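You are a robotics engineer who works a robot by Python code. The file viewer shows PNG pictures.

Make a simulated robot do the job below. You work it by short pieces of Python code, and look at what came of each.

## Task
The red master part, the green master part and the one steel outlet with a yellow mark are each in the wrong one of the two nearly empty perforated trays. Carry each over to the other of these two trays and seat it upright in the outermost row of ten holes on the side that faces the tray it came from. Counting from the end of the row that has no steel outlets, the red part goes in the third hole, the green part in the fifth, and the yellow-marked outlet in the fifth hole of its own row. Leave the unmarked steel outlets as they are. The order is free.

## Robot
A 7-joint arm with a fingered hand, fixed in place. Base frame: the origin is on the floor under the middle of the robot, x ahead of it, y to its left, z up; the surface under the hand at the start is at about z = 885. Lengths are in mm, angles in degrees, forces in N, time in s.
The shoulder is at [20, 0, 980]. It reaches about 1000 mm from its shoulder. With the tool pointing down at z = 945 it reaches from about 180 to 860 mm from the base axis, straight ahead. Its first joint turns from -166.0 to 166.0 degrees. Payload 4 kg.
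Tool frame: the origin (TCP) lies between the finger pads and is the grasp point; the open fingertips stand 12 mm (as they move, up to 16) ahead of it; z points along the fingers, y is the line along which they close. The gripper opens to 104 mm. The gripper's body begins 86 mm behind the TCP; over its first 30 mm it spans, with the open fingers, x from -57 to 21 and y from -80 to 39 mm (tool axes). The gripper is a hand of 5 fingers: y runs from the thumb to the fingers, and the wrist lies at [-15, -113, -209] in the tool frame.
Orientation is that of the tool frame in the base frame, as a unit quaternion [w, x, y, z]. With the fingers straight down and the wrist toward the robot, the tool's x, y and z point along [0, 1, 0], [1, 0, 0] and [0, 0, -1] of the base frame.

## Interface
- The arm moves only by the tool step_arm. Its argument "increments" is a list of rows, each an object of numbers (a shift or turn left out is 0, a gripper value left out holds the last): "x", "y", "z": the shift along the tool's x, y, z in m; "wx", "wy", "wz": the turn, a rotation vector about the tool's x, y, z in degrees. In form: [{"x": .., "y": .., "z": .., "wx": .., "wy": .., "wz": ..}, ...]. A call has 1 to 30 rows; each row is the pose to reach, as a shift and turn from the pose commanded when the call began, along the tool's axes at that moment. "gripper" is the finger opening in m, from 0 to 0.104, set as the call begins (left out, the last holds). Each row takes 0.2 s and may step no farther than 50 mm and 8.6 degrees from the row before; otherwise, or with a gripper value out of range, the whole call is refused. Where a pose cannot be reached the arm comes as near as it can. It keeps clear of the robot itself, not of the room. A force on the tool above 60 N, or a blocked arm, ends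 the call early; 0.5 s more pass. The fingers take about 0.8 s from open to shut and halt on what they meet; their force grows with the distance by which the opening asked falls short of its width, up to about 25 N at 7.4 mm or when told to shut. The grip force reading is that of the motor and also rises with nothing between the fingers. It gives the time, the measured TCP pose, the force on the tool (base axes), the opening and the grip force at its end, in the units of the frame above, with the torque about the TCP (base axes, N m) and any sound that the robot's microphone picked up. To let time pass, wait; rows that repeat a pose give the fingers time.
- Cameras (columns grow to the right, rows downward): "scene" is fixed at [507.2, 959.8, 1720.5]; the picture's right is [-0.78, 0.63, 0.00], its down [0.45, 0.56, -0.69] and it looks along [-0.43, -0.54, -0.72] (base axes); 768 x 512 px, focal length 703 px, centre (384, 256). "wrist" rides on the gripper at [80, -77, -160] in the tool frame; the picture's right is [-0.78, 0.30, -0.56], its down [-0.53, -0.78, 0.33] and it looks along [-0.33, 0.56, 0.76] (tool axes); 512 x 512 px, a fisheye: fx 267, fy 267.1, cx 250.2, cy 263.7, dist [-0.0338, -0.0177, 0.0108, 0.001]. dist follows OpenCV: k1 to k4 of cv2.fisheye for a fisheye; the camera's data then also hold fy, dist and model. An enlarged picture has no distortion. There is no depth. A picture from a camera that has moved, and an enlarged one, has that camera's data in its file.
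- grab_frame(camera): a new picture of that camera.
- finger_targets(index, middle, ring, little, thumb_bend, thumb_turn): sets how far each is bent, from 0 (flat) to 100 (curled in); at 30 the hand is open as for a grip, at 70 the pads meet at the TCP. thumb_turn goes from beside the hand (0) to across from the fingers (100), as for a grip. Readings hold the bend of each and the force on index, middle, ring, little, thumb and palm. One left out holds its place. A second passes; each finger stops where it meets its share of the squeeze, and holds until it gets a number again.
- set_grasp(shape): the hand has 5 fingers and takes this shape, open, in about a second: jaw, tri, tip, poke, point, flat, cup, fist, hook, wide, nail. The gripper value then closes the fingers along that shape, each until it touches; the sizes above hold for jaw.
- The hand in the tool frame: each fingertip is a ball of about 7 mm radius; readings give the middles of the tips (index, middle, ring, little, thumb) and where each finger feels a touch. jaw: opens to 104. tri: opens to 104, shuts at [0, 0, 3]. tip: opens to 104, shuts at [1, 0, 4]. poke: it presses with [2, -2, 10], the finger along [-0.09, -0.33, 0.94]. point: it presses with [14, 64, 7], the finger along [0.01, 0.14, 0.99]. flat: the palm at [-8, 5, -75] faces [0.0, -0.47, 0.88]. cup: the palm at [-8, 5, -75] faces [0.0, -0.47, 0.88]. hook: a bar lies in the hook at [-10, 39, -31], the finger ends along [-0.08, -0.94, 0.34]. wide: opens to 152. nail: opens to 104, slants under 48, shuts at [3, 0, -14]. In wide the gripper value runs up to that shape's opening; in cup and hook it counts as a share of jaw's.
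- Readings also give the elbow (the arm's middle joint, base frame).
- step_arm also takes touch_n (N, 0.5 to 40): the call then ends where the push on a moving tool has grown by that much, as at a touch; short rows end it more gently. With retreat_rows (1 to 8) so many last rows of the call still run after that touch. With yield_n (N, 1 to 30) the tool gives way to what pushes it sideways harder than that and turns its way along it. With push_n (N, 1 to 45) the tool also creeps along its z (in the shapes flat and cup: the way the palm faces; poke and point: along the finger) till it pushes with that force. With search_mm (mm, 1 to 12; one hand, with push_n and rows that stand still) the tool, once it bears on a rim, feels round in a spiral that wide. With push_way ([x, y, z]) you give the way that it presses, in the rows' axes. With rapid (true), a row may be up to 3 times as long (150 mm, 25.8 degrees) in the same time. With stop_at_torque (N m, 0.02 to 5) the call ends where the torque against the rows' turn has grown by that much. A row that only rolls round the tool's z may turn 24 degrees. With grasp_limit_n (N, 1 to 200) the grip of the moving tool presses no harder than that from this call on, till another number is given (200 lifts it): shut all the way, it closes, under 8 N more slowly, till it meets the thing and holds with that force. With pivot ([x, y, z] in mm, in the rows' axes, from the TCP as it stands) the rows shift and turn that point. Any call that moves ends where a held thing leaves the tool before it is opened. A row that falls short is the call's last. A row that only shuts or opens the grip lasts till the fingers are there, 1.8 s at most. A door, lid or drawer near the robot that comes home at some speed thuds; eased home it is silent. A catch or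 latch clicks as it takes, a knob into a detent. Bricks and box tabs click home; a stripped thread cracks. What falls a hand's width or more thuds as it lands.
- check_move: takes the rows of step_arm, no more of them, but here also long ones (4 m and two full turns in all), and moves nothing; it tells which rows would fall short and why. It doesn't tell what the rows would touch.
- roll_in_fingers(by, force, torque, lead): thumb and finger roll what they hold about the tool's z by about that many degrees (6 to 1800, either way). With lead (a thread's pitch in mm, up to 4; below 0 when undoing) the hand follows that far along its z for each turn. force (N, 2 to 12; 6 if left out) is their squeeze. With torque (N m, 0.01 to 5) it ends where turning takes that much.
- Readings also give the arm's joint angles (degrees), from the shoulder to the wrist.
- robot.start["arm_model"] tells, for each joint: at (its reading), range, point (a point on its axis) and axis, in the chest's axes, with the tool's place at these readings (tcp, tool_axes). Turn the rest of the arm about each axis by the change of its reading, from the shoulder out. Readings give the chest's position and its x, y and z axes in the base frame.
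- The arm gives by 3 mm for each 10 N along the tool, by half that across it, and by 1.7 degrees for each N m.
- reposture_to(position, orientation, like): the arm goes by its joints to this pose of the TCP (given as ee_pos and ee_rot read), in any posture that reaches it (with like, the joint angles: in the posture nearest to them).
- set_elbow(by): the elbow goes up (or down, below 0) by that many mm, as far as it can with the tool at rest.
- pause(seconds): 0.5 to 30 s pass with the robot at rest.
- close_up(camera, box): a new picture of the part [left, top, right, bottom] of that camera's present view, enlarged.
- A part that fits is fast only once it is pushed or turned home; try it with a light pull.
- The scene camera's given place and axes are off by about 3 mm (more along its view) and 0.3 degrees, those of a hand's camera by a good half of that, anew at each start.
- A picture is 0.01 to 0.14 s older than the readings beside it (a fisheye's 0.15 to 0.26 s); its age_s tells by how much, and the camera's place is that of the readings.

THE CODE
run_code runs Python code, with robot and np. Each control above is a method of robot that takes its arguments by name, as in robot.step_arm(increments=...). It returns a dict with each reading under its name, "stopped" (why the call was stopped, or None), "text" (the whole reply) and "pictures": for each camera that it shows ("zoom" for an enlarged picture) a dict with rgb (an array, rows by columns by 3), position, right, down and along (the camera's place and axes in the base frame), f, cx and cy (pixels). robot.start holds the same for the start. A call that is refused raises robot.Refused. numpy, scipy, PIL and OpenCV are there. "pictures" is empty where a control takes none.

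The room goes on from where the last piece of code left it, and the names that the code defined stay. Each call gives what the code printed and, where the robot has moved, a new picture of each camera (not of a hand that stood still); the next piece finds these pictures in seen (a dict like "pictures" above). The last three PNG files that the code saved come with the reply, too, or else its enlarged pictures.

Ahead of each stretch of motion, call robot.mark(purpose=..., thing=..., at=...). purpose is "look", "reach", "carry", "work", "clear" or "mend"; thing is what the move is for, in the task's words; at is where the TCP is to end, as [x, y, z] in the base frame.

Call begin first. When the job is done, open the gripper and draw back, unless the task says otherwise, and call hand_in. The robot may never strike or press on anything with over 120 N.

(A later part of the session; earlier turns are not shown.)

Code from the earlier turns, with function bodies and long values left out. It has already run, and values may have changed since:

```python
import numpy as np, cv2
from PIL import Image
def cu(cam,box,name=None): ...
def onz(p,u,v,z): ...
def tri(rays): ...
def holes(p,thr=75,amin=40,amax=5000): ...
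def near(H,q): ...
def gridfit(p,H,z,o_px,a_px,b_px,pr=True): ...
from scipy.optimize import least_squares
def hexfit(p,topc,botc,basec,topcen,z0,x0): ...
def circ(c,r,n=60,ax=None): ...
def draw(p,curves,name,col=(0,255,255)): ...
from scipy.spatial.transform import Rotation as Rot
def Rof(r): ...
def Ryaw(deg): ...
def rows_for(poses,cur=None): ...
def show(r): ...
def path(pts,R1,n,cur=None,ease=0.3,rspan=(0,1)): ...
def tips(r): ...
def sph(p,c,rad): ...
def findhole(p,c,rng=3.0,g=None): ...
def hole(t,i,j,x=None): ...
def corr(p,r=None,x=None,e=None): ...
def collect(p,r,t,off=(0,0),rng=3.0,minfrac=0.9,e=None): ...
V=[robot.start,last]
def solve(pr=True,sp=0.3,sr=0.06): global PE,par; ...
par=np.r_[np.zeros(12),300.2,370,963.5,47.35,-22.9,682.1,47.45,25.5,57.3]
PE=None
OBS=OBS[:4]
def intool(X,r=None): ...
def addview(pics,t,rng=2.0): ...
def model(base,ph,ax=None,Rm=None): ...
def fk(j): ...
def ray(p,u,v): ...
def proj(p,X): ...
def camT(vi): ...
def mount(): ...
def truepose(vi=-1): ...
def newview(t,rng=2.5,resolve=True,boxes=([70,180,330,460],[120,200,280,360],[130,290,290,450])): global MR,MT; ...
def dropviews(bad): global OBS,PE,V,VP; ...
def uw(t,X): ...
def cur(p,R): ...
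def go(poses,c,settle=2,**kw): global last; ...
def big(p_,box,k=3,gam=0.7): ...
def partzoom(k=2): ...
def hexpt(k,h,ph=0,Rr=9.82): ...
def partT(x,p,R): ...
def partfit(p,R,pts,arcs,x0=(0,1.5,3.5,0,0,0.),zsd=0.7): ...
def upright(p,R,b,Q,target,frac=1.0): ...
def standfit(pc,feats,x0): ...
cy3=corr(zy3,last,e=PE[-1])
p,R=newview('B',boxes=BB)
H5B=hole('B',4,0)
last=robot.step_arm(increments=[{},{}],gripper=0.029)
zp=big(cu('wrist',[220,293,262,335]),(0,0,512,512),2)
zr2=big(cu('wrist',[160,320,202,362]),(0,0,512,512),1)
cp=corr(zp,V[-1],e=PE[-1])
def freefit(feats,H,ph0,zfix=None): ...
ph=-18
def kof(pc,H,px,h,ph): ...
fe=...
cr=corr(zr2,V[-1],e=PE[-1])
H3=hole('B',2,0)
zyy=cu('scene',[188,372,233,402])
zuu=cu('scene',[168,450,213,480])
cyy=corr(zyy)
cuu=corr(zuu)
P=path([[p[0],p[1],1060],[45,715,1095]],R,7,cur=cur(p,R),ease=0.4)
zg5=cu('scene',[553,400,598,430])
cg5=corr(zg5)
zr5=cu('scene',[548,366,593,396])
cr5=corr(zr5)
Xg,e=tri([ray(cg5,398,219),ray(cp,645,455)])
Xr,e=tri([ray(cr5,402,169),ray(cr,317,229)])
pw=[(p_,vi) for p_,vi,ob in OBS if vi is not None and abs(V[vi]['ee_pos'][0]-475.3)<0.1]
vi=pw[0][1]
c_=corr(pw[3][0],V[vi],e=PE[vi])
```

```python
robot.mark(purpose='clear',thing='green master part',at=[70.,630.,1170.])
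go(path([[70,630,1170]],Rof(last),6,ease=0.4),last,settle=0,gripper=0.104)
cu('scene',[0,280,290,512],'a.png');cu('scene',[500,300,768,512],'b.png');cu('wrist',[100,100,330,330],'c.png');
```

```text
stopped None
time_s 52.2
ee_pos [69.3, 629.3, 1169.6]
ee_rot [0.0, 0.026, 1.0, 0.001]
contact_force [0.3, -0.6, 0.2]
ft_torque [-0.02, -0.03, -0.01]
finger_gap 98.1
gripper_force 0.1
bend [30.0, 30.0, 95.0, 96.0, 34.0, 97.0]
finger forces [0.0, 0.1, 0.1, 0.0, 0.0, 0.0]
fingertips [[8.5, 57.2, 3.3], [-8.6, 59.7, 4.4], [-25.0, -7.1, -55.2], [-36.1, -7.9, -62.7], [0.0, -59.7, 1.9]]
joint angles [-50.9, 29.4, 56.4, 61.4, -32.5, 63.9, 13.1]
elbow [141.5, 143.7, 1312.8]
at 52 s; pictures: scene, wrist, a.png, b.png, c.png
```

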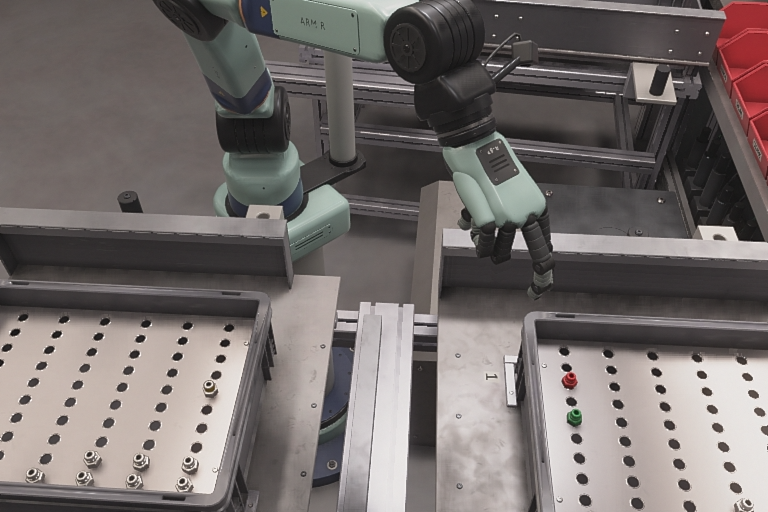

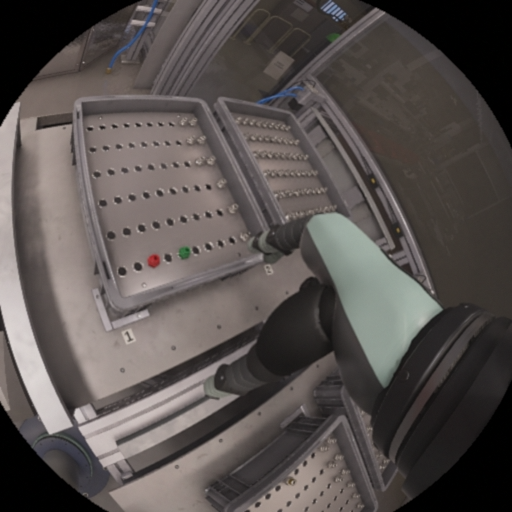

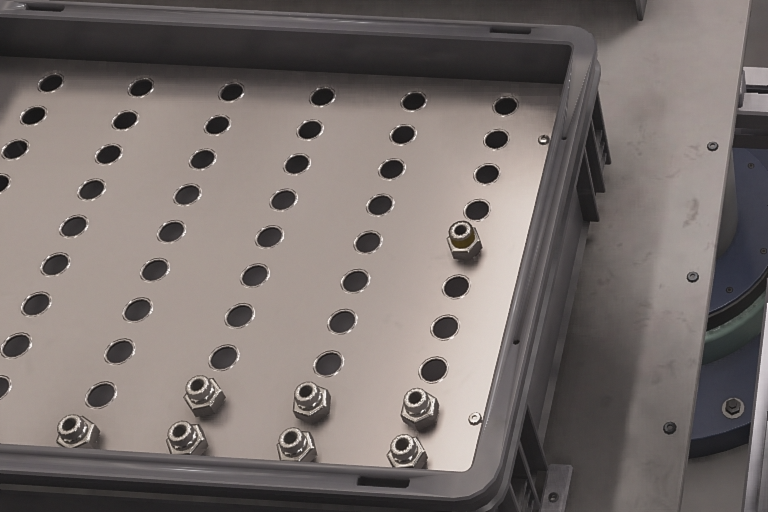

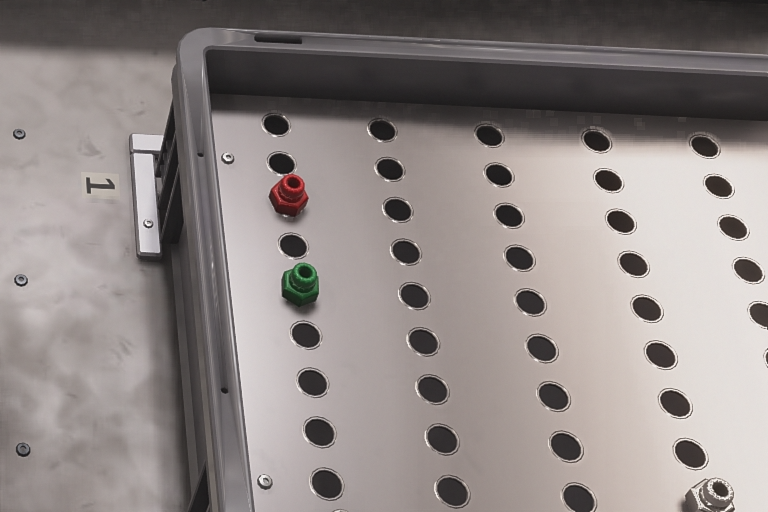

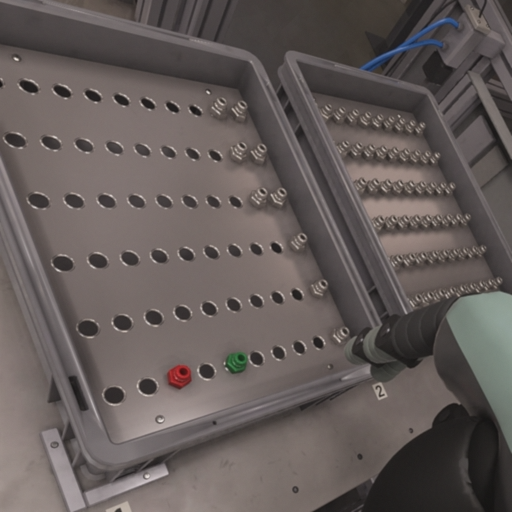

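Request:
hand_in()

```text
Handed in.
```

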